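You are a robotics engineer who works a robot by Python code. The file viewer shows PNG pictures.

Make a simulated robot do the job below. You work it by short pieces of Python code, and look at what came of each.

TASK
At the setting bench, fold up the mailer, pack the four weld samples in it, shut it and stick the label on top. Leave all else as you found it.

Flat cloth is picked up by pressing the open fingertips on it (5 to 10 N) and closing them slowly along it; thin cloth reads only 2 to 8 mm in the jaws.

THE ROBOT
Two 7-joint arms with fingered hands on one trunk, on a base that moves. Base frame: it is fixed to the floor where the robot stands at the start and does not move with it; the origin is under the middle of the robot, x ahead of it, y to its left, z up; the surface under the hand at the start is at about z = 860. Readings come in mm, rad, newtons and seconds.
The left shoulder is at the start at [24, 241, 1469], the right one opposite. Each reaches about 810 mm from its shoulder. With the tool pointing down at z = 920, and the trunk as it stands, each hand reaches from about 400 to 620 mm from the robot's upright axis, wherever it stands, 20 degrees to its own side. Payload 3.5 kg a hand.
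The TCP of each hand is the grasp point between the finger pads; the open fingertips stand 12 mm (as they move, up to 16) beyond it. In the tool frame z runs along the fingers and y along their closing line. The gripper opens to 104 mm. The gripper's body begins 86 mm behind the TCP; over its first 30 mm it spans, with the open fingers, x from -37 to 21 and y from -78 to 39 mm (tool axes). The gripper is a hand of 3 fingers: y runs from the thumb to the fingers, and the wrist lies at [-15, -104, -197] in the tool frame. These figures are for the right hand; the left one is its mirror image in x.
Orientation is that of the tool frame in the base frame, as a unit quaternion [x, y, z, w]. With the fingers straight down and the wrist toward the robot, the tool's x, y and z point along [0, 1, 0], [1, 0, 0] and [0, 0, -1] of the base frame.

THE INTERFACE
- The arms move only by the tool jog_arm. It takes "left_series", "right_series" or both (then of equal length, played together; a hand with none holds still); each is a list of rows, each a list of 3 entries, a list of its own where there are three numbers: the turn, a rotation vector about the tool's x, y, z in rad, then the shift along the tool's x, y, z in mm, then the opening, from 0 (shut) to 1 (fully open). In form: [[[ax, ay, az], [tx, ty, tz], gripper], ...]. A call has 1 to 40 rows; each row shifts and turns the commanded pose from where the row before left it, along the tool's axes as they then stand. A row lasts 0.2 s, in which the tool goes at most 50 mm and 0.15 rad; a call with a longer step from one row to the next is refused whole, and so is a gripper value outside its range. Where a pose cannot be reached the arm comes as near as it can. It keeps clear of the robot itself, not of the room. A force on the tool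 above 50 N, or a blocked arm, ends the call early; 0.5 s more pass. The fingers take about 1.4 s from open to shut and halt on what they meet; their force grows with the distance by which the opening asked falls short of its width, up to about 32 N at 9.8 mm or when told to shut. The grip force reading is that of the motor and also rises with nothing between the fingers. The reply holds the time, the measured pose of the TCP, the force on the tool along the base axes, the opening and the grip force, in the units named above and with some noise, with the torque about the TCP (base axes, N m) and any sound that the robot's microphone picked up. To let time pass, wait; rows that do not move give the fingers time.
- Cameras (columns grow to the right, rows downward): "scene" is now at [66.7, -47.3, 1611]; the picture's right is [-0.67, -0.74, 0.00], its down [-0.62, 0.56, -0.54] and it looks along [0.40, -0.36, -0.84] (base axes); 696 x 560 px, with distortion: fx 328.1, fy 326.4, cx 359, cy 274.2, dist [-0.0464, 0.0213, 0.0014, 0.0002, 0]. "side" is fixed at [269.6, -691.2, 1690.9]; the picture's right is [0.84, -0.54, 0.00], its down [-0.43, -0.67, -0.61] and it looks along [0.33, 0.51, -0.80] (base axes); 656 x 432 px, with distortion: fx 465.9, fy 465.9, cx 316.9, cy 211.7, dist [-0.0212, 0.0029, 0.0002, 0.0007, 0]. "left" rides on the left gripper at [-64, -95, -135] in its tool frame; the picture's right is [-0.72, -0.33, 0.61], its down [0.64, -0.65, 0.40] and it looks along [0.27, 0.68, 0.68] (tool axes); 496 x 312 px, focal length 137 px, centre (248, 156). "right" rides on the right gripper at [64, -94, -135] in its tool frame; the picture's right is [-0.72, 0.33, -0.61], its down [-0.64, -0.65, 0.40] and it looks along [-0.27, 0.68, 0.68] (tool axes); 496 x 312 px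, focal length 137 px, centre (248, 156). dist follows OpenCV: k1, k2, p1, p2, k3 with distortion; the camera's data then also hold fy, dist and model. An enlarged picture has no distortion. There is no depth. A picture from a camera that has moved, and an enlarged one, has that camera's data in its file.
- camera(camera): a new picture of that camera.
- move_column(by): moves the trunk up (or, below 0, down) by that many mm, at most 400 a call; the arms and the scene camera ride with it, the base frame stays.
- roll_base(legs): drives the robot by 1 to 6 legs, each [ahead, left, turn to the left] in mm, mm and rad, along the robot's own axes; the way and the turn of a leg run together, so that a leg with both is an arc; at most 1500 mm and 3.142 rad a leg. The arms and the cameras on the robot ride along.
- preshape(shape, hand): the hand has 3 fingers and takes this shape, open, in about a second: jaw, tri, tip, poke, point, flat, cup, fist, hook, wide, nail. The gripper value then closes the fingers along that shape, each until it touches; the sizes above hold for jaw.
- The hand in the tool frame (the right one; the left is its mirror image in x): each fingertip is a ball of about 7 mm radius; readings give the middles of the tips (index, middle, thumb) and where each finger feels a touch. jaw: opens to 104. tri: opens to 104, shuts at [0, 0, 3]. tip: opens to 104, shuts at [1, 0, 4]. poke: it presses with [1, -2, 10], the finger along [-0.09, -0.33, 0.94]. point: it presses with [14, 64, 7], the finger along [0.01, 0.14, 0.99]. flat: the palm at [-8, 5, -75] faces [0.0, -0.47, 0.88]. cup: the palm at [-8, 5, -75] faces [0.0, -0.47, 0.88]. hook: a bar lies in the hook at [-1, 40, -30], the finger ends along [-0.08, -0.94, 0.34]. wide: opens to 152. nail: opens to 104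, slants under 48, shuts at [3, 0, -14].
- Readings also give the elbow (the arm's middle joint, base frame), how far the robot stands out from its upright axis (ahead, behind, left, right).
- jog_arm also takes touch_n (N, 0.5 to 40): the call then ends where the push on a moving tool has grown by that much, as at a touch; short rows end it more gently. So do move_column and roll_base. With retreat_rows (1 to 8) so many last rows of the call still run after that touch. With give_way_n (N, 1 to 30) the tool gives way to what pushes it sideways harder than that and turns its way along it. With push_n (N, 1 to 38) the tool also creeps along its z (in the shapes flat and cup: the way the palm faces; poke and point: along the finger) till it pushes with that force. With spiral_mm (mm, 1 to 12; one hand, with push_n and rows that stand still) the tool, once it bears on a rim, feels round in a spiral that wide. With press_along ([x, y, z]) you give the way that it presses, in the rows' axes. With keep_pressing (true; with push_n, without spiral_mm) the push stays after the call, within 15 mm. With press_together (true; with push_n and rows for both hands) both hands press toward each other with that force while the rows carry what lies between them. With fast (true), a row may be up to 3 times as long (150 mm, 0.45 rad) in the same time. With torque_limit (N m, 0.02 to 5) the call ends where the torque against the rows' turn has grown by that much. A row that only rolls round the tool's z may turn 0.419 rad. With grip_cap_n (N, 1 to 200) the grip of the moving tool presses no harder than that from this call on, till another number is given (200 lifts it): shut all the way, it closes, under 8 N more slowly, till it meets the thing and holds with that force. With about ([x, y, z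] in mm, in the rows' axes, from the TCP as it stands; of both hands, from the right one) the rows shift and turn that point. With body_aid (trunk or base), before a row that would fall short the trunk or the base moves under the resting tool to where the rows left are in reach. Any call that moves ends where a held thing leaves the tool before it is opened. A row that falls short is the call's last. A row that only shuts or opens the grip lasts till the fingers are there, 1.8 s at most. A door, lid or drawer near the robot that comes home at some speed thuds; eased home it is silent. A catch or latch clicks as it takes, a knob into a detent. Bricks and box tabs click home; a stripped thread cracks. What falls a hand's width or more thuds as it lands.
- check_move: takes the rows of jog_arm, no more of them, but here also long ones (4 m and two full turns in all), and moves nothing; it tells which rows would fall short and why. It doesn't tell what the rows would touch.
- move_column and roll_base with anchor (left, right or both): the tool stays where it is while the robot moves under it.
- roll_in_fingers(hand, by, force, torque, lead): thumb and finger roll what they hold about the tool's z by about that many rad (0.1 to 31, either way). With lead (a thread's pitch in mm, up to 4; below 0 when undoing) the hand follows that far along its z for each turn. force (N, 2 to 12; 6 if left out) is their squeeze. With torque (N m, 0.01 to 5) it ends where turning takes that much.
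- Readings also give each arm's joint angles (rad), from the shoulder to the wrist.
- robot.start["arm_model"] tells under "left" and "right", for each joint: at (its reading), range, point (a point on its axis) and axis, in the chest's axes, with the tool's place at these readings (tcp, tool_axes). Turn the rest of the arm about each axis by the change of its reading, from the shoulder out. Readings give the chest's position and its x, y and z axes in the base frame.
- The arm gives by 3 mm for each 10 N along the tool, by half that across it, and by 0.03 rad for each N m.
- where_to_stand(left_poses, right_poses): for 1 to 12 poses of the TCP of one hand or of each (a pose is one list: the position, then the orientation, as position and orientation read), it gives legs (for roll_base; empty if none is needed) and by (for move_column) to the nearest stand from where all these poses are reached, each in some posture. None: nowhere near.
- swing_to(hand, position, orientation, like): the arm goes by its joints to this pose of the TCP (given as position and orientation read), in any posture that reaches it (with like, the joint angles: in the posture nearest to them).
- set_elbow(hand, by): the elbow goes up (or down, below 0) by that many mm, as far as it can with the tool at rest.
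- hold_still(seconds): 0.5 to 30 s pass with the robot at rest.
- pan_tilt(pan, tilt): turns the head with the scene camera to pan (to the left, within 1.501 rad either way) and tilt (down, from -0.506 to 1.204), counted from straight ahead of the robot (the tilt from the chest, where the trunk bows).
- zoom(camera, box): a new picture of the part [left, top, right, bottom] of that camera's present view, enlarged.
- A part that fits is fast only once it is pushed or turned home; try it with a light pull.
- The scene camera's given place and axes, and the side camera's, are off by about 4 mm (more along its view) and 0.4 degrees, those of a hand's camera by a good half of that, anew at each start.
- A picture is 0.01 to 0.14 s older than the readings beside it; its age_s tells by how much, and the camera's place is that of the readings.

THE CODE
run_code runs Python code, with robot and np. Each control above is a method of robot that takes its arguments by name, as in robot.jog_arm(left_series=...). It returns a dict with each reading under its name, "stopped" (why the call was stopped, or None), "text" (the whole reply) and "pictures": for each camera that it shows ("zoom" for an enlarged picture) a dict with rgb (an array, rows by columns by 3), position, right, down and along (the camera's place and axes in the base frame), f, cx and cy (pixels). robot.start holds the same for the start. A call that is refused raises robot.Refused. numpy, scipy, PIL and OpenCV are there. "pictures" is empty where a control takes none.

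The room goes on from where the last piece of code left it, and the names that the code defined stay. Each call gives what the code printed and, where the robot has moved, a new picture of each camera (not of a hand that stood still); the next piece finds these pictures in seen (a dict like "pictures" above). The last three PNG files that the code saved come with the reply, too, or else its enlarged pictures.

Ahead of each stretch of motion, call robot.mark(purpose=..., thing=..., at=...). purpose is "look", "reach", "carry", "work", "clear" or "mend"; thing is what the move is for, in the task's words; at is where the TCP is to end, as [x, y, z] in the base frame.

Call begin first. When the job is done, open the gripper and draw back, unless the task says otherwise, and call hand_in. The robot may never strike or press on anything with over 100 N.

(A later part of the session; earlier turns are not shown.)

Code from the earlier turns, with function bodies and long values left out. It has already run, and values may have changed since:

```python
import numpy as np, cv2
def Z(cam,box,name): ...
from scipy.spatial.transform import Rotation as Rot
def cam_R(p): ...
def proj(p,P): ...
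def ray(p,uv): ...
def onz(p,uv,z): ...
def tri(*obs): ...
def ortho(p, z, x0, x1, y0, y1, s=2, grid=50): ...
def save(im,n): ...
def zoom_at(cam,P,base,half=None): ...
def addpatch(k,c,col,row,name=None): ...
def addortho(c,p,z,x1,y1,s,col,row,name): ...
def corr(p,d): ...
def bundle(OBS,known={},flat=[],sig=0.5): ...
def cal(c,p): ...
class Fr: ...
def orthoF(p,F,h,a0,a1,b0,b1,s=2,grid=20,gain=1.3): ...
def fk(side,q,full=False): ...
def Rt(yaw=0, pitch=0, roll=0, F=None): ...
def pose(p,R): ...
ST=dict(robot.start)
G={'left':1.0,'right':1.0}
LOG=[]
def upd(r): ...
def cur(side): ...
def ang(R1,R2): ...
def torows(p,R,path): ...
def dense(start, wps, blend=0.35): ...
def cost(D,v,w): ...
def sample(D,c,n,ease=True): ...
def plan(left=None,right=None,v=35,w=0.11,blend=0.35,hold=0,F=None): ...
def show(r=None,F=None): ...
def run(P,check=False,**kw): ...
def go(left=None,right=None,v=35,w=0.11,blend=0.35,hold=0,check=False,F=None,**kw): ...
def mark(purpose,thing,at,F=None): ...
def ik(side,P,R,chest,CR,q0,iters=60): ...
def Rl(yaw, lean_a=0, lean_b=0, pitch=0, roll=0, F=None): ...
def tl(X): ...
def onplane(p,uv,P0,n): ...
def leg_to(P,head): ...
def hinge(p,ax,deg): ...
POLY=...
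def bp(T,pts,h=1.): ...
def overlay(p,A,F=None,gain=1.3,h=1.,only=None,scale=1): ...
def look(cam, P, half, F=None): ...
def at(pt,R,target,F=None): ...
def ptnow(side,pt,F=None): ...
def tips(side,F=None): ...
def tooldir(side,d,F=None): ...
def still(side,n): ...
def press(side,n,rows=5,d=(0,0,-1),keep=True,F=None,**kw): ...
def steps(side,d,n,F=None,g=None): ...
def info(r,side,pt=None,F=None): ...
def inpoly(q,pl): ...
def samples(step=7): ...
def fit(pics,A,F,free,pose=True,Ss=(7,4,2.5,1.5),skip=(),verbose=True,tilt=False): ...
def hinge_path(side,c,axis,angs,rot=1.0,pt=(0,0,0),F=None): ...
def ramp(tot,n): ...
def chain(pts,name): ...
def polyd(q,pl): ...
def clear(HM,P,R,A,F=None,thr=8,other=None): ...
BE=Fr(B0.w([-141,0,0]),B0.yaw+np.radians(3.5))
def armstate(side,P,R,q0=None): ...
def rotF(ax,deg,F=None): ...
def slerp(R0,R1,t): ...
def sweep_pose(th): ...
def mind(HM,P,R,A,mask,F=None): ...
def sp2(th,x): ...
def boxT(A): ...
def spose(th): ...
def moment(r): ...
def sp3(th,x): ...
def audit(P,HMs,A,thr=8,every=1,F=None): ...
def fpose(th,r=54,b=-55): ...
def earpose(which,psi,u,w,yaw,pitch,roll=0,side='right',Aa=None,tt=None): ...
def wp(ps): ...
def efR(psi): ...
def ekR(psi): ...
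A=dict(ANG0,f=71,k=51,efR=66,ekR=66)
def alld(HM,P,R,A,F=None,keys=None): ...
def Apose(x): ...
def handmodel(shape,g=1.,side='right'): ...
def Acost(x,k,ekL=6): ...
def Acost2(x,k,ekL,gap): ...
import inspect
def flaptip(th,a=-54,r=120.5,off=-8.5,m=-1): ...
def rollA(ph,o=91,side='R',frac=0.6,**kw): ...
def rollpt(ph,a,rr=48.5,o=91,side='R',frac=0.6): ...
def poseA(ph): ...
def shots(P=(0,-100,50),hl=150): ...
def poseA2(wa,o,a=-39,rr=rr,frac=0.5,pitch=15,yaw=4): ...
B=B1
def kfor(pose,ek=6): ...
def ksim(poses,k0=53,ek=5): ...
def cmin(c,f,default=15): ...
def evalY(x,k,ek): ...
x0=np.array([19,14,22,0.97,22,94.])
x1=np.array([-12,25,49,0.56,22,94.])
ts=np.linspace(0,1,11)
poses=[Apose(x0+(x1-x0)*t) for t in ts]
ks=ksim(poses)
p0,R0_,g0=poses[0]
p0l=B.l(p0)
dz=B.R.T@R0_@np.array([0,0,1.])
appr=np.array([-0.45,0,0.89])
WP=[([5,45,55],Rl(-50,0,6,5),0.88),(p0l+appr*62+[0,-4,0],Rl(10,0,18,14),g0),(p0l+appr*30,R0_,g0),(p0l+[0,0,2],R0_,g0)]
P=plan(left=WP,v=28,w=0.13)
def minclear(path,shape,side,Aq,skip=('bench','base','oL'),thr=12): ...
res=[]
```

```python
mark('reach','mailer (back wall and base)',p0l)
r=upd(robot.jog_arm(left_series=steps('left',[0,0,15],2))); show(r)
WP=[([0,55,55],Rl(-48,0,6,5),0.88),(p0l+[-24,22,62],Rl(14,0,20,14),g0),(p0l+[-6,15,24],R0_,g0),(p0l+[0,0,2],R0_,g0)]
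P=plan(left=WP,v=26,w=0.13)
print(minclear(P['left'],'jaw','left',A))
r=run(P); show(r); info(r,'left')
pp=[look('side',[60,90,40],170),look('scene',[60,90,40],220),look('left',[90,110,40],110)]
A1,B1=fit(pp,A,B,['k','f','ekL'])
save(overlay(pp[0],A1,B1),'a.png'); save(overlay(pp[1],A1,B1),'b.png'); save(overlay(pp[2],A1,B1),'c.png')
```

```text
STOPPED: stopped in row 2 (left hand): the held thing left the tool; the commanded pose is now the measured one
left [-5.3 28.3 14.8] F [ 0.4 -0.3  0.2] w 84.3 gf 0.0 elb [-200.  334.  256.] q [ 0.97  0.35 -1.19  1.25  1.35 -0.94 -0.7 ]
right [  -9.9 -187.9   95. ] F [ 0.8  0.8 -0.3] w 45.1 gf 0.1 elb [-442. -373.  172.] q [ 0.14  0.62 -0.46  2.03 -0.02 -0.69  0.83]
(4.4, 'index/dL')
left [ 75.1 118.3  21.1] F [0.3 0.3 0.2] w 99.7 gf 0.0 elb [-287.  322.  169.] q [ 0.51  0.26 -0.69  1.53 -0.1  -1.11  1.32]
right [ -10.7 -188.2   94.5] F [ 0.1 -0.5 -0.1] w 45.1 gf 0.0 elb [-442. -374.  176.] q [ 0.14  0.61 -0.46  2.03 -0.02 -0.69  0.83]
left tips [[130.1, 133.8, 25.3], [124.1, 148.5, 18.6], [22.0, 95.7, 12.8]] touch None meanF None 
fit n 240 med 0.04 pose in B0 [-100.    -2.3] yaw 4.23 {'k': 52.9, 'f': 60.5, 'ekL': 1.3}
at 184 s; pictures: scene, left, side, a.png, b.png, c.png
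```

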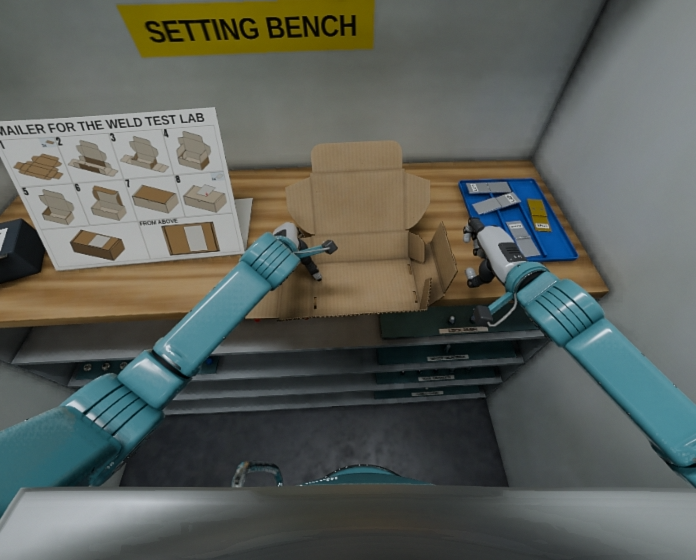

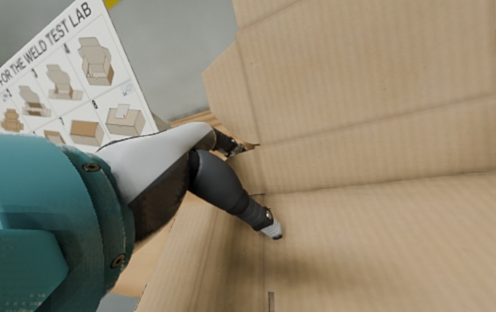

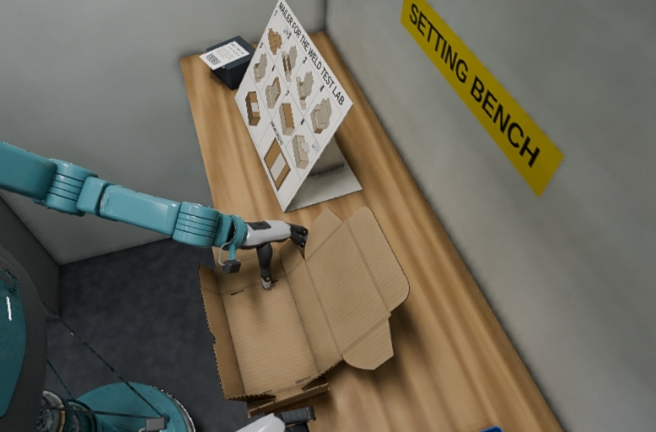

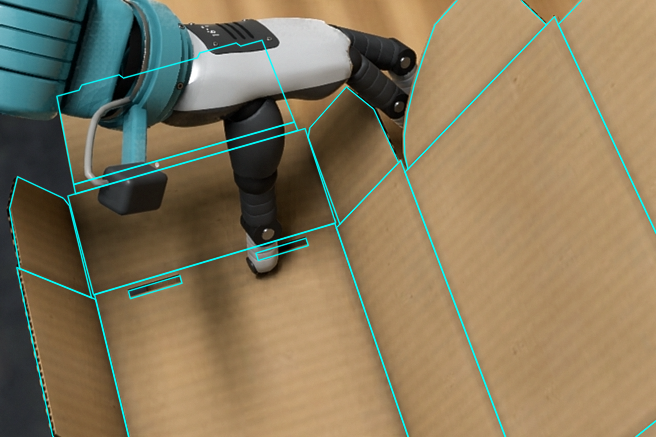

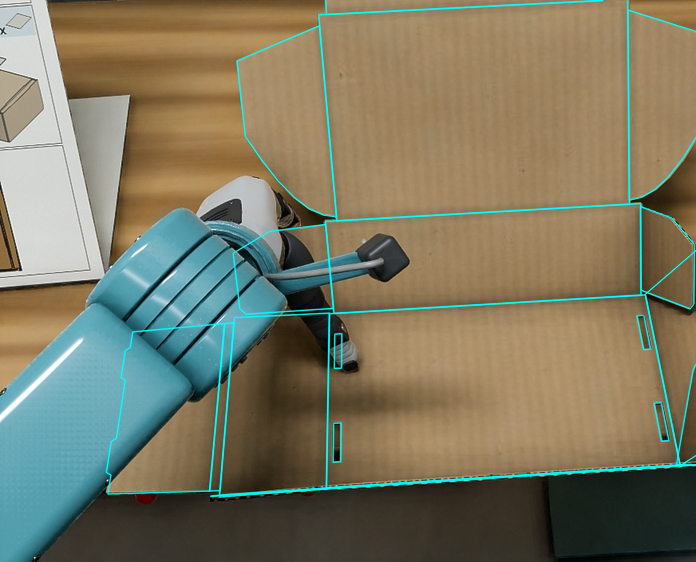

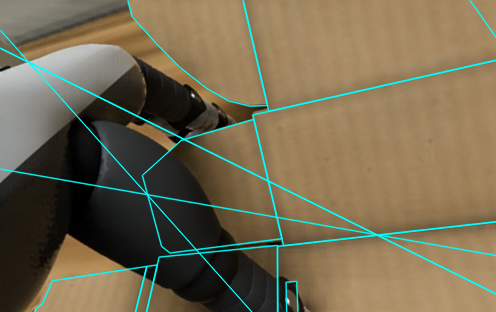

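```python
mark('work','mailer (hold the base, draw the back wall upright)',B.l(Apose(x1)[0]))
r=press('left',12,rows=3,keep=False); info(r,'left')
ts=ramp(0.92,12); path=[Apose(x0+(x1-x0)*t) for t in ts]
rows=torows(poses[0][0],poses[0][1],path)
Rm=Apose((x0+x1)/2)[1]
r=upd(robot.jog_arm(left_series=rows+[[[0,0,0],[0,0,0],float(path[-1][2])]]*2,push_n=12,press_along=[float(v) for v in Rm.T@np.array([0,0,-1.])],keep_pressing=True)); G['left']=float(path[-1][2])
show(r); info(r,'left')
pp=[look('side',[40,0,70],300),look('scene',[40,0,70],330),look('left',[70,60,40],150)]
A1,B1=fit(pp[:2],dict(A,k=82),B,['k','f','lid'],Ss=(15,8,4,2.5,1.5))
save(overlay(pp[0],A1,B1),'a.png'); save(overlay(pp[1],A1,B1),'b.png'); save(overlay(pp[2],A1,B1,only=['k','ekL','lid','dL']),'c.png')
```

```text
left_mean force: [1.67, 1.34, 7.72]
   left_touch: [-, -, [3.4, -65.0, 5.8]]
   right_mean force: [0.01, 0.16, 0.09]
left [ 76.  118.8  14.3] F [ 0.6  2.4 12.3] w 99.6 gf 0.1 elb [-288.  321.  170.] q [ 0.52  0.26 -0.68  1.51 -0.08 -1.09  1.31]
right [ -11.2 -188.    94.7] F [ 0.4 -0.4  1.3] w 45.1 gf 0.1 elb [-442. -374.  176.] q [ 0.14  0.61 -0.46  2.03 -0.02 -0.69  0.83]
left tips [[131.1, 134.1, 17.9], [125.2, 148.8, 11.2], [22.3, 94.6, 7.1]] touch [None, None, [3.4, -65.0, 5.8]] meanF [1.29 1.71 7.72] 
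STOPPED: stopped in row 14 (left hand): the held thing left the tool; the commanded pose is now the measured one
   left_mean force: [2.3, 2.05, 12.07]
   left_touch: [[-15.3, 47.5, -23.5], -, [1.7, -37.1, 11.1]]
   right_mean force: [0.13, 0.17, -0.31]
left [ 56.1 104.1  24.6] F [2.2 0.  6.6] w 58.9 gf 0.0 elb [-354.  363.  151.] q [ 0.26  0.37 -0.56  1.44 -0.11 -0.09  1.39]
right [ -10.9 -188.3   94.8] F [ 0.9 -1.   0.7] w 45.1 gf 0.0 elb [-442. -374.  174.] q [ 0.14  0.61 -0.46  2.03 -0.02 -0.69  0.83]
left tips [[90.9, 104.5, 41.7], [94.3, 116.4, 29.3], [26.6, 92.8, 12.0]] touch [[-15.3, 47.5, -23.5], None, [1.7, -37.1, 11.1]] meanF [ 1.72  2.55 12.07] 
fit n 352 med 0.77 pose in B0 [-107.3  -13.3] yaw 6.24 {'k': 66.8, 'f': 55.1, 'lid': 13.0}
at 189 s; pictures: scene, left, side, a.png, b.png, c.png
```

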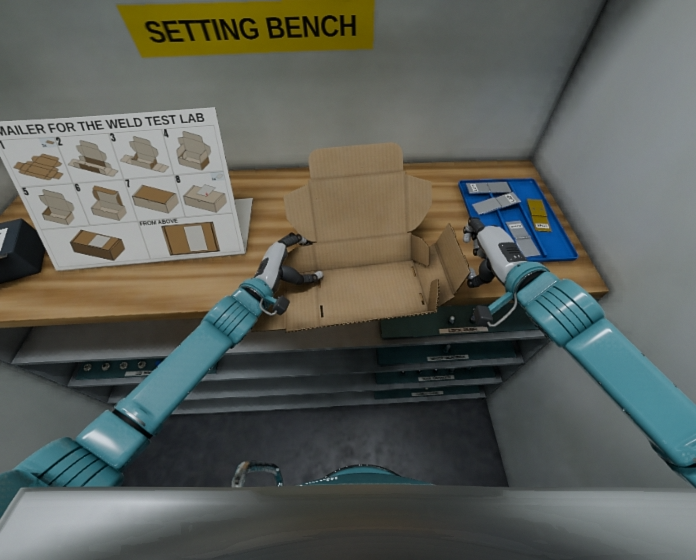

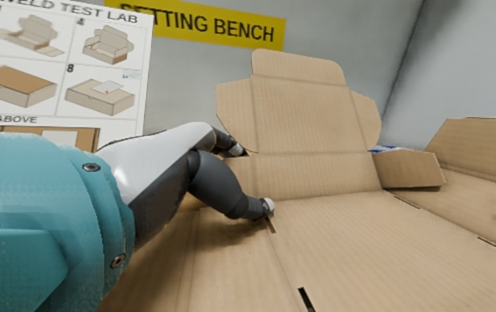

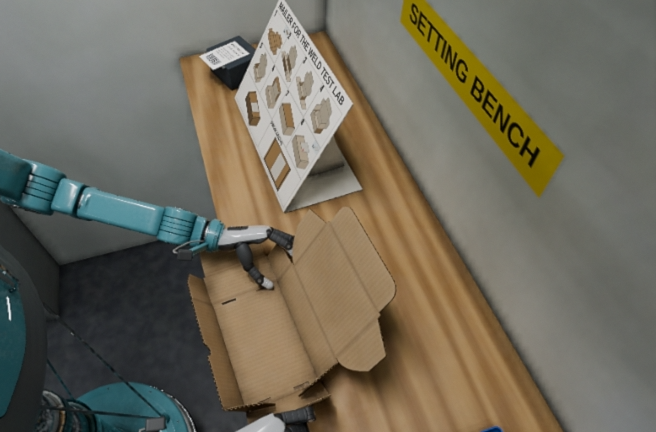

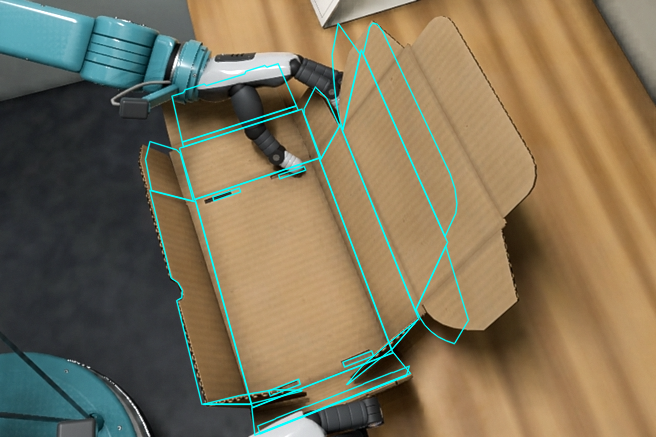

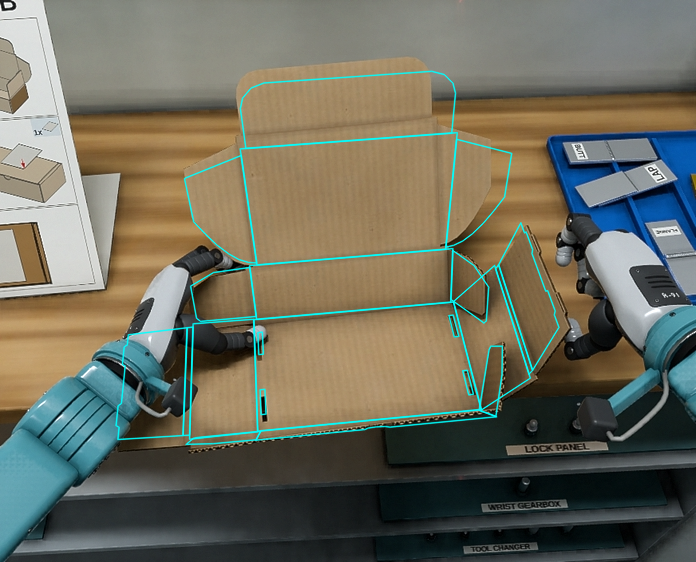

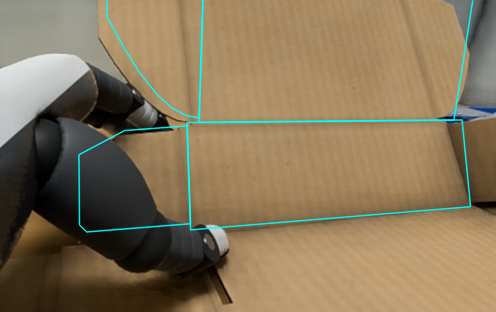

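```python
best=None
for da,db,dy in[(-18,-12,3),(-22,-15,4),(-14,-15,2)]:
    Bn=Fr(B.w([da,db,0])[:2],B.yaw+np.radians(dy))
    A1,B1=fit(pp[:2],dict(A,k=55),Bn,['k','f','oR'],Ss=(12,8,4,2.5,1.5))
A1,B1=fit(pp[:2],A1,B1,['k','f','oR','sR','ekL','ekR','efR','lid'])
save(overlay(pp[0],A1,B1),'a.png'); save(overlay(pp[1],A1,B1),'b.png'); save(overlay(pp[2],A1,B1,only=['k','ekL','lid','dL']),'c.png')
print(tips('left',B1),ptnow('left',[-15.3,47.5,-23.5],B1),[B1.l(BE.w([0,b,0])).round(1) for b in (-230,0,230)])
print(r['text'])
```

```text
fit n 473 med 0.01 pose in B0 [-112.6  -13.8] yaw 8.26 {'k': 57.2, 'f': 60.1, 'oR': 51.0}
fit n 475 med 0.01 pose in B0 [-112.7  -13.8] yaw 8.27 {'k': 57.1, 'f': 60.2, 'oR': 51.0}
fit n 473 med 0.01 pose in B0 [-112.6  -13.8] yaw 8.27 {'k': 57.2, 'f': 60.3, 'oR': 51.1}
fit n 479 med 0.01 pose in B0 [-112.5  -13.8] yaw 8.28 {'k': 57.3, 'f': 60.2, 'oR': 50.8, 'sR': 16.0, 'ekL': -7.1, 'ekR': 69.2, 'efR': 73.7, 'lid': -0.1}
[[112.1 107.1  41.7]
 [116.3 118.7  29.3]
 [ 47.1 100.1  12. ]] [109.4386 123.3431  67.1753] [array([ -45.4, -211.4,    0. ]), array([-26.2,  17.8,   0. ]), array([ -7., 247.,   0.])]
time_s: 188.6
left_position: [461.2, -270.1, 884.6]
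left_orientation: [0.691, 0.552, -0.189, 0.427]
left_wrist_force: [2.1, -0.5, 6.6]
left_mean force: [2.3, 2.05, 12.07]
left_wrist_torque: [-0.13, 0.15, 0.09]
left_gripper_width: 58.9
left_grip_force: 0.0
left_shape: jaw
left_fingertips: [[-6.6, 38.0, 4.0], [10.9, 38.7, 3.7], [-3.0, -33.7, 3.4]]
left_touch: [[-15.3, 47.5, -23.5], -, [1.7, -37.1, 11.1]]
left_joint angles: [0.265, 0.372, -0.559, 1.438, -0.108, -0.093, 1.388]
left_elbow: [127.3, 81.8, 1011.1]
right_position: [324.3, -537.0, 954.8]
right_orientation: [0.745, 0.606, 0.236, 0.15]
right_wrist_force: [0.6, -1.2, 0.7]
right_mean force: [0.13, 0.17, -0.31]
right_wrist_torque: [0.01, 0.03, 0.01]
right_gripper_width: 45.1
right_grip_force: 0.0
right_shape: nail
right_fingertips: [[0.6, 30.9, -13.8], [-8.5, -4.2, -46.5], [1.0, -31.5, -14.6]]
right_joint angles: [0.138, 0.614, -0.457, 2.028, -0.021, -0.688, 0.834]
right_elbow: [-138.9, -611.3, 1034.3]
left joints allow a turn about the tool's z of: [1.571, -3.491]
trunk travel left (down, up): [-384.0, 370.0]
robot x, y, heading: [-92.4, -199.6, -0.318]
stands out: [605.0, 240.0, 410.0, 479.0]
chest position: [-72.5, -207.8, 1289.9]
chest axes: [[0.9474, -0.3123, -0.0701], [0.3131, 0.9497, 0.0001], [0.0665, -0.022, 0.9975]]
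head pan, tilt: [0.002, 0.949]
stopped in row 14 (left hand): the held thing left the tool; the commanded pose is now the measured one
at 189 s; pictures: a.png, b.png, c.png
```

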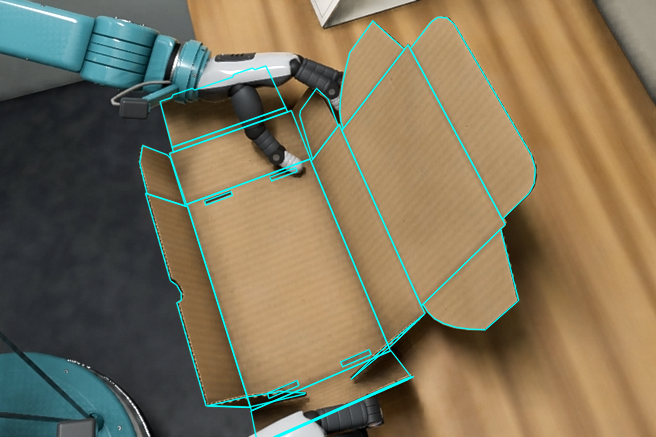

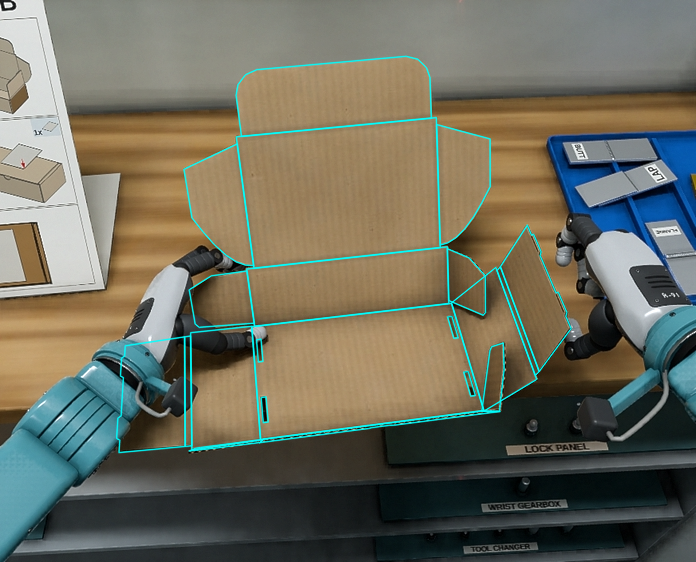

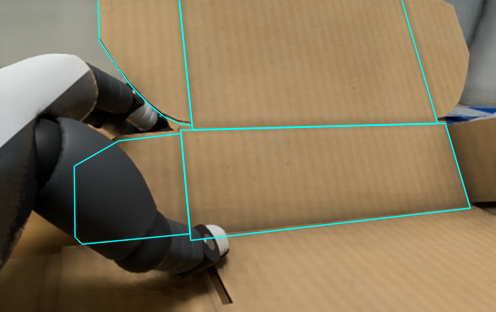

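```python
B=B1; A.update({k:round(float(A1[k]),1) for k in ['k','f','oR','sR','ekL','ekR','efR']})
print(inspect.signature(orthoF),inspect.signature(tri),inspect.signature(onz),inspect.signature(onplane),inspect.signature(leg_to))
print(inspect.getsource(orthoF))
ps=cal('side',robot.camera(camera='side')['pictures']['side']); pc=cal('scene',robot.camera(camera='scene')['pictures']['scene'])
def drawBE(p,scale=2):
    im=cv2.resize(np.ascontiguousarray(p['rgb']),None,fx=scale,fy=scale,interpolation=cv2.INTER_CUBIC)
    for a,col in((0,(0,255,0)),(460,(0,255,255)),(476,(255,0,255))):
        uv=(proj(p,BE.w(np.array([[a,b,0] for b in np.linspace(-500,900,40)])))+0.5)*scale-0.5
        cv2.polylines(im,[np.round(uv*16).astype(np.int32)],False,col,1,cv2.LINE_AA,4)
    return im
save(drawBE(ps),'a.png'); save(drawBE(pc),'b.png')
print(BE.l(B.o),np.degrees(B.yaw-BE.yaw))
```

```text
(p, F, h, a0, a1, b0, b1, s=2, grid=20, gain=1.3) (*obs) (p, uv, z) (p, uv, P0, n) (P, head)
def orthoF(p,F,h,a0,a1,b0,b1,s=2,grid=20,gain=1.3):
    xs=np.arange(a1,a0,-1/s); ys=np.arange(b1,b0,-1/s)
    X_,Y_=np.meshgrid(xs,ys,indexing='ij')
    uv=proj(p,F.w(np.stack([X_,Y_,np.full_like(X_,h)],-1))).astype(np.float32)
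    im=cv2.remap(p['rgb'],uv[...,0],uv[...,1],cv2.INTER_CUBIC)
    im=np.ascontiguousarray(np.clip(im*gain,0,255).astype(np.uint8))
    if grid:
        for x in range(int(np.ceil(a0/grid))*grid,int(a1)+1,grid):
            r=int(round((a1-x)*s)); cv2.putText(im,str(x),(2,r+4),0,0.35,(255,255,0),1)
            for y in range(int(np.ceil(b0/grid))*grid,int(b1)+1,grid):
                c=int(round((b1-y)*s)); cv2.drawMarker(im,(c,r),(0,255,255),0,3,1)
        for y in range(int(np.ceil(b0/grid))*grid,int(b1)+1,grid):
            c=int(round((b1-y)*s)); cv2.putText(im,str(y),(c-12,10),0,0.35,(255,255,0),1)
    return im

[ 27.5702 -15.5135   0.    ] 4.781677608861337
at 189 s; pictures: a.png, b.png
```

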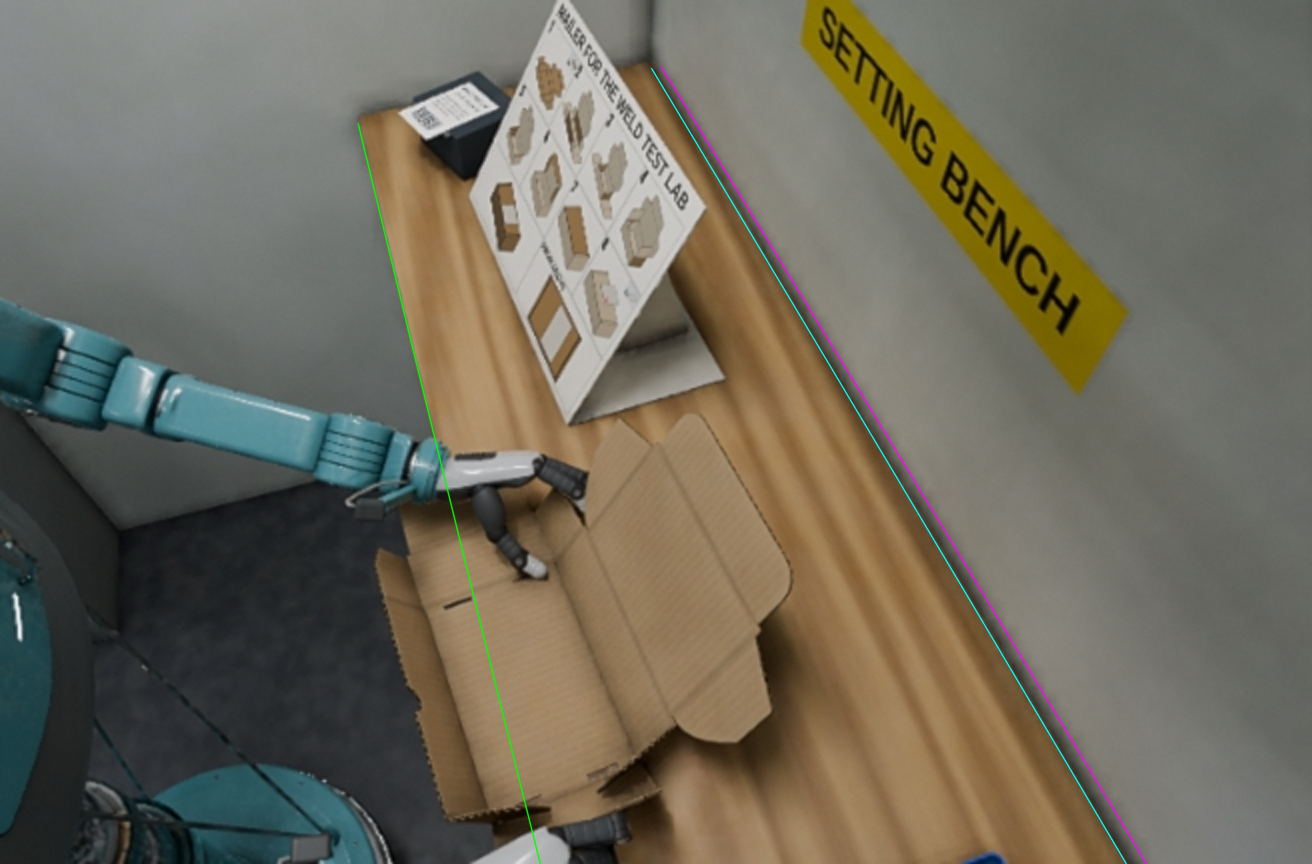

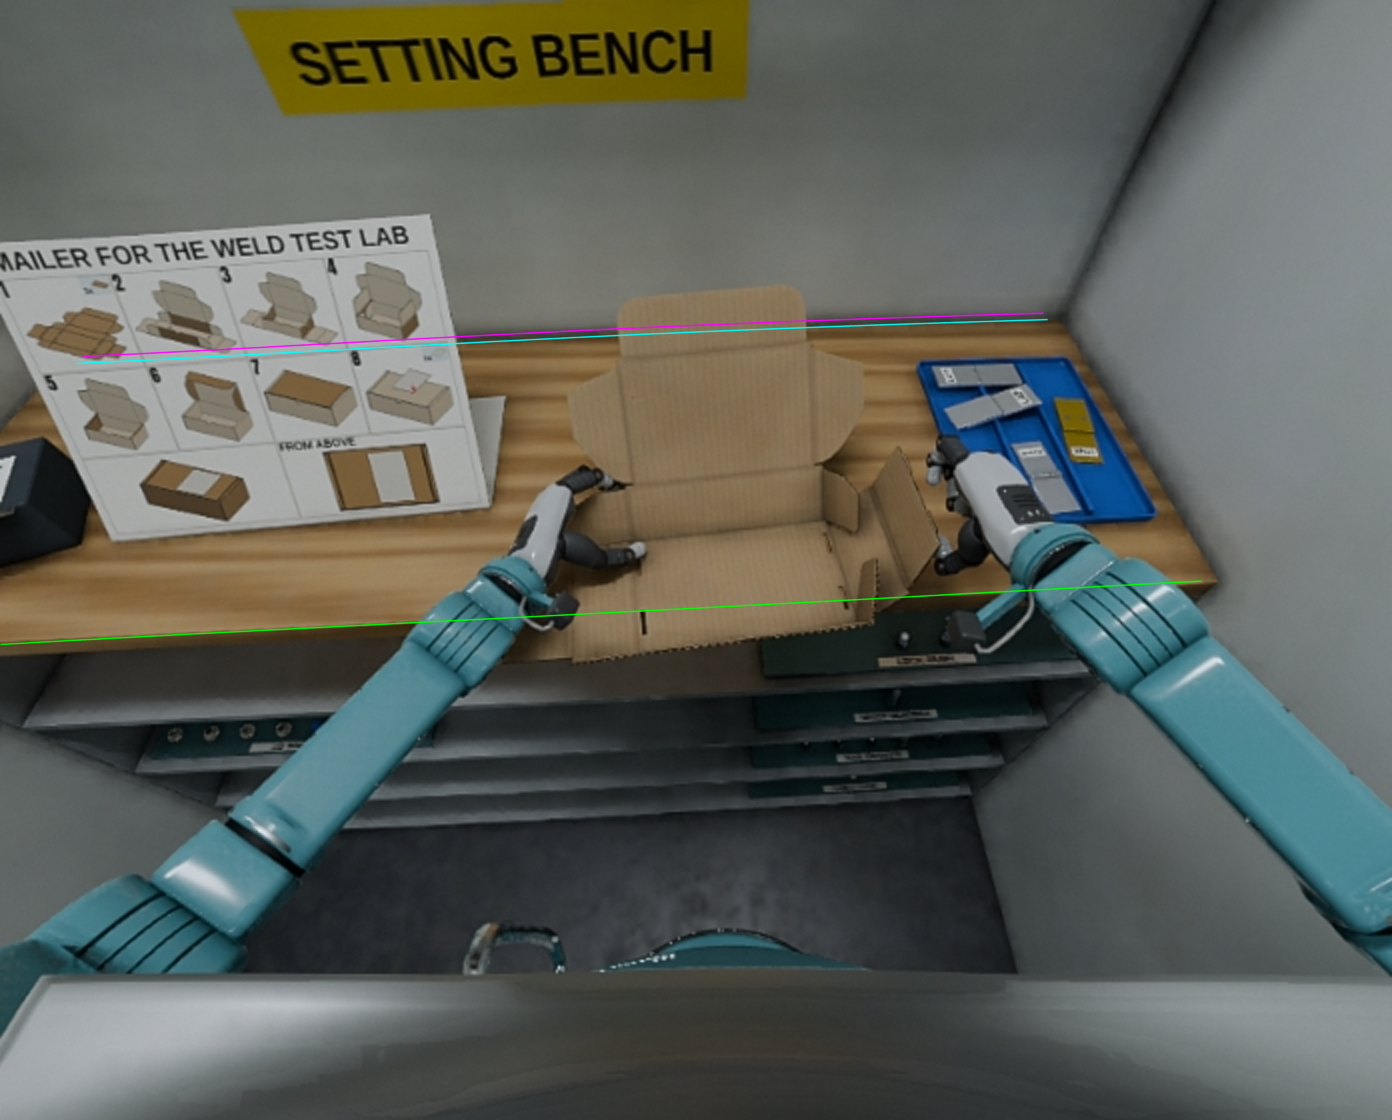

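```python
h=lambda u,v:((u+0.5)/2-0.5,(v+0.5)/2-0.5)
for n,a_,b_ in[('signBR',(1078,393),(746,96)),('signBL',(800,43),(283,116)),('standRR',(724,379),(507,397)),('cardBR',(570,425),(489,507)),('cardTR',(706,210),(429,214))]:
    t=tri((ps,h(*a_)),(pc,h(*b_))); P_=t[0] if isinstance(t,tuple) else t
    print(n,BE.l(P_).round(1),t[1] if isinstance(t,tuple) else '')
print('tray',[BE.l(onz(pc,h(*u),868)).round(0) for u in[(917,362),(1066,358),(1157,518),(1000,524)]])
print('robot in BE',BE.l(np.r_[ST['robot x, y, heading'][:2],860]),np.degrees(ST['robot x, y, heading'][2]-BE.yaw))
```

```text
signBR [463.9 -50.2 297.8] [0.7 0.7]
signBL [466.5 448.4 295. ] [0.3 0.3]
standRR [333.3 265.9   3.3] [0.2 0.2]
cardBR [147.5 261.1  -0.3] [0.9 0.9]
cardTR [293.3 264.6 264.9] [1.5 1.5]
tray [array([ 362., -280.,    8.]), array([ 360., -487.,    8.]), array([  79., -484.,    8.]), array([  81., -306.,    8.])]
robot in BE [-457.5499   25.4998    0.    ] -3.320057885160177
at 189 s; pictures: none, as the robot has not moved
```

```python
am=robot.start['arm_model']['left']; print(am if not isinstance(am,dict) else {k:v for k,v in am.items()})
seenc=set()
for l in LOG:
    if 'chest position' in l:
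        x,y,hd=l['robot x, y, heading']; c=np.array(l['chest position']); key=round(c[2]/15)
        if key not in seenc:
            seenc.add(key); print(l['trunk travel left (down, up)'],round(float((c[0]-x)*np.cos(hd)+(c[1]-y)*np.sin(hd))),c[2],round(float(np.degrees(np.arcsin(-l['chest axes'][0][2]))),1))
BW=Fr(BE.w([397,-25,0])[:2],BE.yaw)
def pose7(p,R): return [float(v) for v in p]+[float(v) for v in Rot.from_matrix(R).as_quat()]
Lp=[pose7(BW.w([50,45,14]),Rl(-95,25,0,0,F=BW))]
Rp_=[pose7(BW.w([-45,-165,70]),Rl(5,0,-15,35,F=BW)),pose7(BW.w([-40,-85,23]),Rl(8,0,8,0,F=BW))]
w_=robot.where_to_stand(left_poses=Lp,right_poses=Rp_); print(w_['text'])
```

```text
{'at': [0.04259, 0.04538, -1.07896, 1.79525, -0.51522, -1.45543, 1.06413], 'range': [[-1.15192, 2.96706], [-0.40143, 2.56563], [-2.56563, 2.56563], [0.03491, 2.51327], [-2.86234, 2.86234], [-2.00713, 2.00713], [-3.00197, 3.00197]], 'point': [[20.0, 173.5, 0.0], [20.0, 240.5, 0.0], [23.8, 244.6, -90.3], [46.4, 228.9, -301.6], [90.9, 147.2, -311.6], [176.5, -17.3, -273.2], [210.1, -17.3, -316.8]], 'axis': [[0.0, -1.0, 0.0], [0.9991, 0.0, 0.0426], [-0.0425, -0.0454, 0.9981], [-0.8798, -0.4718, -0.0589], [-0.4522, 0.8686, -0.2027], [-0.6932, -0.4852, -0.533], [-0.6096, 0.0001, 0.7927]], 'slides': [False, False, False, False, False, False, False], 'tcp': [282.9, -32.4, -469.4], 'tool_axes': [[0.0001, 1.0, -0.0001], [1.0, -0.0001, 0.0098], [0.0098, -0.0001, -1.0]]}
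[-563.0, 191.0] 3 1468.8 0.6
[-243.0, 511.0] 63 1151.2 10.1
[-384.0, 370.0] 20 1289.4 3.9
legs: None
by: None
at 189 s; pictures: scene, side
```

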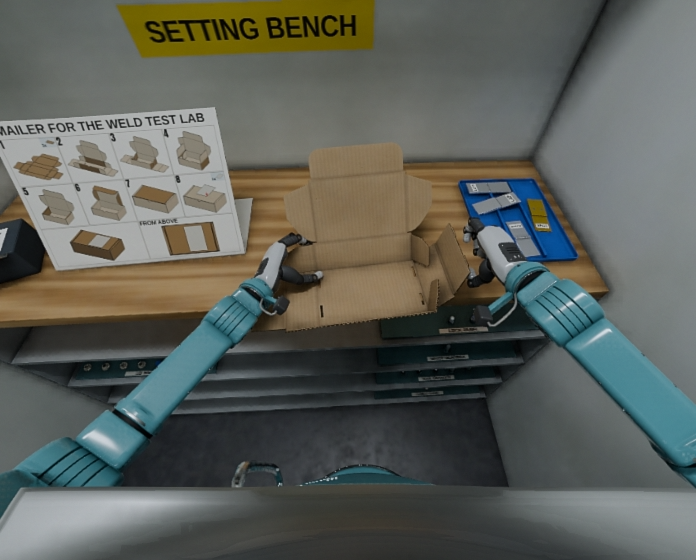

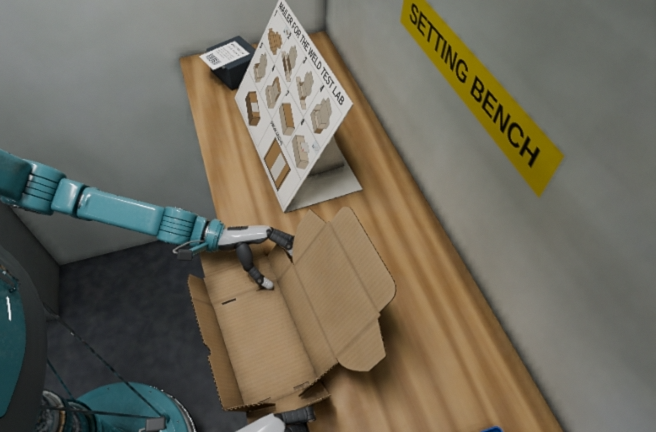

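```python
print(B.l(cur('right')[0]),clear(handmodel('nail',.44,'right'),*cur('right'),A,thr=30),clear(handmodel('jaw',1,'right'),*cur('right'),A,thr=30))
print(clear(handmodel('jaw',G['left'],'left'),*cur('left'),A,thr=10),G)
# right hold candidates
for yaw,g,pos in[(40,0.5,[8,-35,14]),(30,0.4,[5,-35,14]),(55,0.55,[8,-30,14])]:
    R=Rt(yaw,0); q,e,el=armstate('right',B.w(pos),R)
    print(yaw,'e',round(e,1),'elbow BE',BE.l(B.w(el)).round(0),np.round(q,2),clear(handmodel('jaw',g,'right'),B.w(pos),R,dict(A,k=90),thr=14))
# left pinch
def lidpt(k,lid=0,fa=240,fb=78,h=1): return bp(boxT(dict(A,k=k,lid=lid))['lid'],[(fa,fb)],h)[0]
for k,R in[(57,Rl(0,-10,45)),(57,Rl(0,0,45)),(87,Rl(0,0,45)),(87,Rl(0,0,35))]:
    g=0.5 if k<60 else 0.0
    pos=at([2.5,7.5+52*g,3.7],R,lidpt(k,h=-7.5)); q,e,el=armstate('left',B.w(pos),R)
    print(k,pos.round(0),'e',round(e,1),'elbow BE',BE.l(B.w(el)).round(0),np.round(q,2),clear(handmodel('jaw',g,'left'),B.w(pos),R,dict(A,k=k),thr=10))
```

```text
[ -10.5189 -177.6361   94.8   ] {'index/iR': 11.6, 'indextip/iR': 8.6, 'middle/iR': 17.0, 'middletip/iR': 21.2, 'thumb/iR': 8.2, 'thumbtip/iR': 9.1} {'index/iR': 4.6, 'indextip/iR': 2.5, 'middle/iR': 20.3, 'middletip/iR': 18.2, 'thumb/iR': 6.9, 'thumb/oR': 21.9, 'thumb/sR': 17.0, 'thumbtip/iR': 12.0, 'thumbtip/oR': 19.2, 'thumbtip/sR': 14.9}
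{'index/dL': 1.2, 'index/ekL': -0.8, 'index/k': 7.1, 'indextip/ekL': 7.5, 'indextip/k': 8.4, 'middle/ekL': 6.2, 'thumb/base': 1.2, 'thumb/bench': 3.2, 'thumb/oL': 1.3, 'thumbtip/base': -0.9, 'thumbtip/bench': 1.1, 'thumbtip/oL': 0.9} {'left': 0.5928, 'right': np.float64(0.44)}
40 e 0.0 elbow BE [-222. -331.  239.] [ 0.88  0.42 -1.17  1.48  0.82 -0.89  0.11] {'index/base': 7.6, 'index/bench': 9.6, 'indextip/base': 1.0, 'indextip/bench': 3.0, 'middle/base': 4.3, 'middle/bench': 6.3, 'middle/k': 0.8, 'middle/lid': 4.6, 'middletip/base': 0.5, 'middletip/bench': 2.5, 'thumb/base': 6.7, 'thumb/bench': 8.7, 'thumbtip/base': 2.0, 'thumbtip/bench': 4.0}
30 e 0.0 elbow BE [-239. -321.  217.] [ 0.77  0.39 -1.05  1.55  0.6  -1.    0.3 ] {'index/base': 7.6, 'index/bench': 9.6, 'indextip/base': 1.0, 'indextip/bench': 3.0, 'middle/base': 4.1, 'middle/bench': 6.1, 'middle/k': 1.7, 'middle/lid': 5.7, 'middletip/base': 0.5, 'middletip/bench': 2.5, 'thumb/base': 6.7, 'thumb/bench': 8.7, 'thumbtip/base': 2.0, 'thumbtip/bench': 4.0}
55 e 0.0 elbow BE [-199. -332.  269.] [ 1.03  0.43 -1.35  1.36  1.2  -0.78 -0.27] {'index/base': 7.7, 'index/bench': 9.7, 'indextip/base': 1.0, 'indextip/bench': 3.0, 'middle/base': 6.3, 'middle/bench': 8.3, 'middle/k': 8.3, 'middle/lid': 11.0, 'middletip/base': 0.5, 'middletip/bench': 2.5, 'thumb/base': 6.7, 'thumb/bench': 8.7, 'thumbtip/base': 2.0, 'thumbtip/bench': 4.0}
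57 [136.  79. 152.] e 0.0 elbow BE [-156.  391.  308.] [ 1.13  0.58 -1.18  1.37  1.15 -0.72  1.18] {'index/dL': 5.4, 'index/lid': -3.8, 'index/tuck': -6.4, 'indextip/lid': -2.4, 'indextip/tuck': 6.2, 'middle/dL': 7.5, 'middle/lid': 4.1, 'middletip/dL': 8.6, 'middletip/lid': 2.4}
57 [135.  79. 146.] e 0.0 elbow BE [-171.  401.  291.] [ 1.05  0.61 -1.16  1.47  0.88 -0.6   1.29] {'index/dL': 3.9, 'index/lid': -7.4, 'index/tuck': -9.3, 'indextip/lid': -3.4, 'indextip/tuck': 6.3, 'middle/dL': 5.4, 'middle/lid': 4.4, 'middle/tuck': 7.5, 'middletip/dL': 9.3, 'middletip/lid': 3.4}
87 [ 77.  79. 178.] e 0.0 elbow BE [-199.  421.  270.] [ 0.89  0.68 -0.96  1.8   0.72 -0.83  1.41] {'index/lid': 3.2, 'index/tuck': 6.8, 'indextip/lid': -0.3, 'indextip/tuck': 6.7, 'middle/dL': 8.6, 'middle/lid': 4.5, 'middletip/dL': 7.4, 'middletip/lid': 0.3, 'thumb/lid': 2.0, 'thumb/tuck': 9.1, 'thumbtip/lid': -1.9, 'thumbtip/tuck': 9.9}
87 [ 77.  78. 178.] e 0.0 elbow BE [-185.  400.  268.] [ 0.92  0.6  -0.93  1.81  0.66 -1.07  1.33] {'index/lid': 3.2, 'index/tuck': 7.3, 'indextip/lid': -0.3, 'indextip/tuck': 7.7, 'middle/dL': 8.1, 'middle/lid': 4.5, 'middletip/dL': 6.5, 'middletip/lid': 0.3, 'thumb/lid': 2.0, 'thumb/tuck': 8.9, 'thumbtip/lid': -1.9}
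at 189 s; pictures: none, as the robot has not moved
```

```python
Rh2=Rt(50,0); ph=np.array([2,-38,-2.5])
WP=[([-10,-186,135],Rl(8,0,-10,26)),([-8,-165,175],Rl(15,0,-6,18)),([0,-70,160],Rt(38,6)),([2,-38,90],Rh2),(ph+[0,0,2],Rh2)]
P=plan(right=WP,v=32,w=0.13)
audit(P,{'left':'jaw','right':'nail'},A,thr=14)
run(P,check=True)
```

```text
0  | r e0 el[-446, -351, 192] {'thumb/iR': 9.7, 'thumbtip/iR': 10.0}
1  | r e0 el[-429, -381, 221] 
2  | r e0 el[-401, -396, 247] 
3  | r e0 el[-374, -396, 261] 
4  | r e0 el[-351, -387, 264] 
5  | r e0 el[-327, -374, 266] 
6  | r e0 el[-304, -359, 269] 
7  | r e0 el[-285, -342, 270] 
8  | r e0 el[-276, -327, 266] 
9  | r e0 el[-270, -314, 261] 
10  | r e0 el[-270, -304, 252] 
11  | r e0 el[-275, -298, 243] 
12  | r e0 el[-279, -292, 235] 
13  | r e0 el[-280, -288, 231] {'index/base': 6.5, 'index/bench': 8.5, 'indextip/base': 3.5, 'indextip/bench': 5.5, 'thumb/base': 5.7, 'thumb/bench': 7.7, 'thumbtip/base': 3.5, 'thumbtip/bench': 5.5}
14 rows; every row is in reach
right fingertips at the last pose, as now bent (base frame): [[383.0, -381.0, 874.0], [363.0, -411.0, 907.0], [336.0, -420.0, 874.0]]
at 189 s; pictures: scene, side
```

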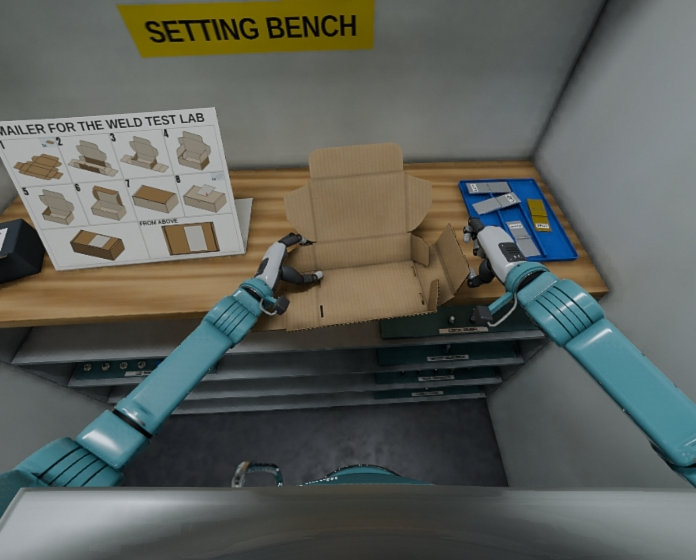

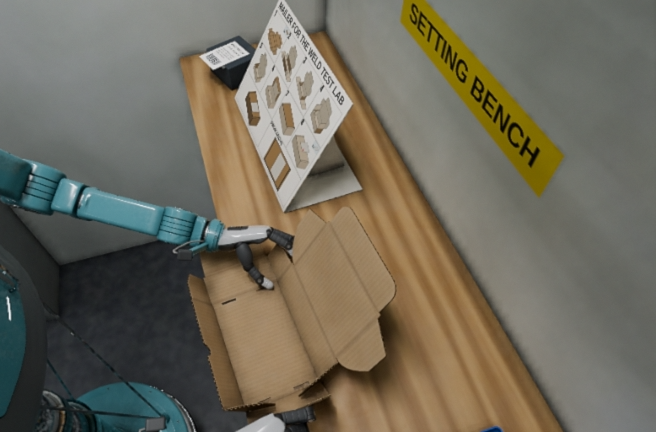

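```python
def elb(P,side='right'):
    q=ST[side+'_joint angles']; out=[]
    for p,R,g in P[side]:
        q,e,el=armstate(side,p,R,q); out.append(BE.l(B.w(el)))
    out=np.array(out); return out
print(BE.l(ST['right_elbow']))
WP=[([-10,-181,130],Rl(3,0,-4,26)),([-8,-160,168],Rl(3,0,0,18)),([0,-70,155],Rt(24,8)),([2,-38,90],Rt(46,0)),(ph+[0,0,2],Rh2)]
P=plan(right=WP,v=32,w=0.13)
print(elb(P)[:,1].round(0)); print(minclear(P['right'],'nail','right',A,thr=20))
run(P,check=True)
```

```text
[-396.6249 -384.3139  174.3   ]
[-395. -406. -397. -386. -374. -361. -352. -346. -337. -328. -324. -318. -315.]
(6.9, 'thumb/iR')
13 rows; every row is in reach
right fingertips at the last pose, as now bent (base frame): [[383.0, -381.0, 874.0], [363.0, -411.0, 907.0], [336.0, -420.0, 874.0]]
at 189 s; pictures: scene, side
```

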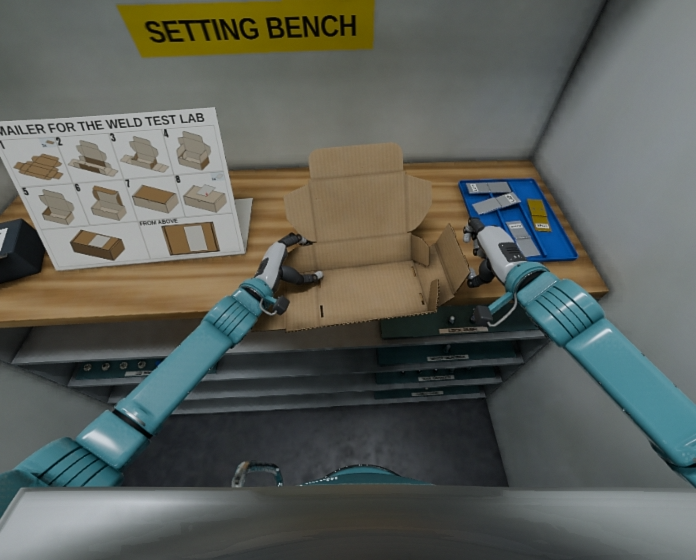

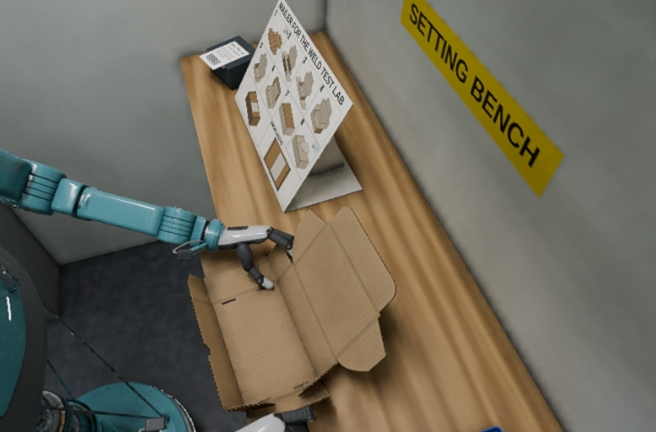

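```python
mark('reach','mailer (hold the base down)',ph)
r=run(P); r=press('right',14,rows=3); info(r,'right'); info(r,'left')
pp=[look('side',[40,0,70],300),look('scene',[40,0,70],330)]
A1,B1=fit(pp,A,B,['k','f','oR','ekL'])
B=B1; A.update({k:round(float(A1[k]),1) for k in ['k','f','oR','ekL']})
pL,RLn=cur('left'); pL=B.l(pL); HM=handmodel('jaw',G['left'],'left')
res=[]
for da in(-10,-5,0,5,10):
  for db in(10,20):
    for dz in(2,8,14,20):
      d=np.array([da,db,dz],float); d=d/np.linalg.norm(d)
      path=[(B.w(pL+d*s),RLn,G['left']) for s in (8,16,26,38,50,65)]
      res.append((minclear(path,'jaw','left',dict(A,ekL=-2),skip=()),da,db,dz))
print(sorted(res,reverse=True)[:8])
```

```text
left_mean force: [3.04, -1.02, 8.54]
   left_touch: [[-14.6, 45.4, -25.7], -, [6.8, -44.4, 3.9]]
   right_mean force: [-3.56, -1.07, 11.93]
   right_touch: [[5.5, 27.1, -6.7], -, [-2.6, -25.3, -6.8]]
left [ 77.5 107.1  26.6] F [ 2.7 -0.4  8.8] w 66.5 gf 0.1 elb [-311.  393.  150.] q [ 0.27  0.37 -0.56  1.44 -0.11 -0.1   1.39]
right [  2.6 -37.7  -3.8] F [-5.7 -2.5 17.6] w 45.1 gf 0.0 elb [-290. -270.  209.] q [ 0.74  0.35 -0.94  1.38  0.91 -0.97 -0.32]
right tips [[22.0, -13.6, 10.0], [6.2, -46.2, 42.7], [-18.8, -60.3, 11.2]] touch [[5.5, 27.1, -6.7], None, [-2.6, -25.3, -6.8]] meanF [-3.32 -1.68 11.93] 
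left tips [[112.3, 105.1, 43.6], [116.5, 116.8, 31.1], [41.2, 103.4, 10.8]] touch [[-14.6, 45.4, -25.7], None, [6.8, -44.4, 3.9]] meanF [ 3.17 -0.47  8.54] 
fit n 356 med 0.01 pose in B0 [-113.4  -13.6] yaw 8.18 {'k': 60.0, 'f': 60.4, 'oR': 51.0, 'ekL': -10.2}
[((2.8, 'thumbtip/base'), 0, 10, 2), ((2.1, 'index/dL'), 5, 20, 8), ((2.1, 'index/dL'), 0, 20, 8), ((2.0, 'thumbtip/base'), 5, 20, 2), ((2.0, 'thumbtip/base'), 0, 20, 2), ((1.9, 'index/dL'), 10, 20, 8), ((1.2, 'indextip/ekL'), -5, 20, 8), ((0.5, 'index/dL'), 5, 20, 14)]
at 193 s; pictures: scene, right, left, side, 410_zoom.png, 412_zoom.png
```

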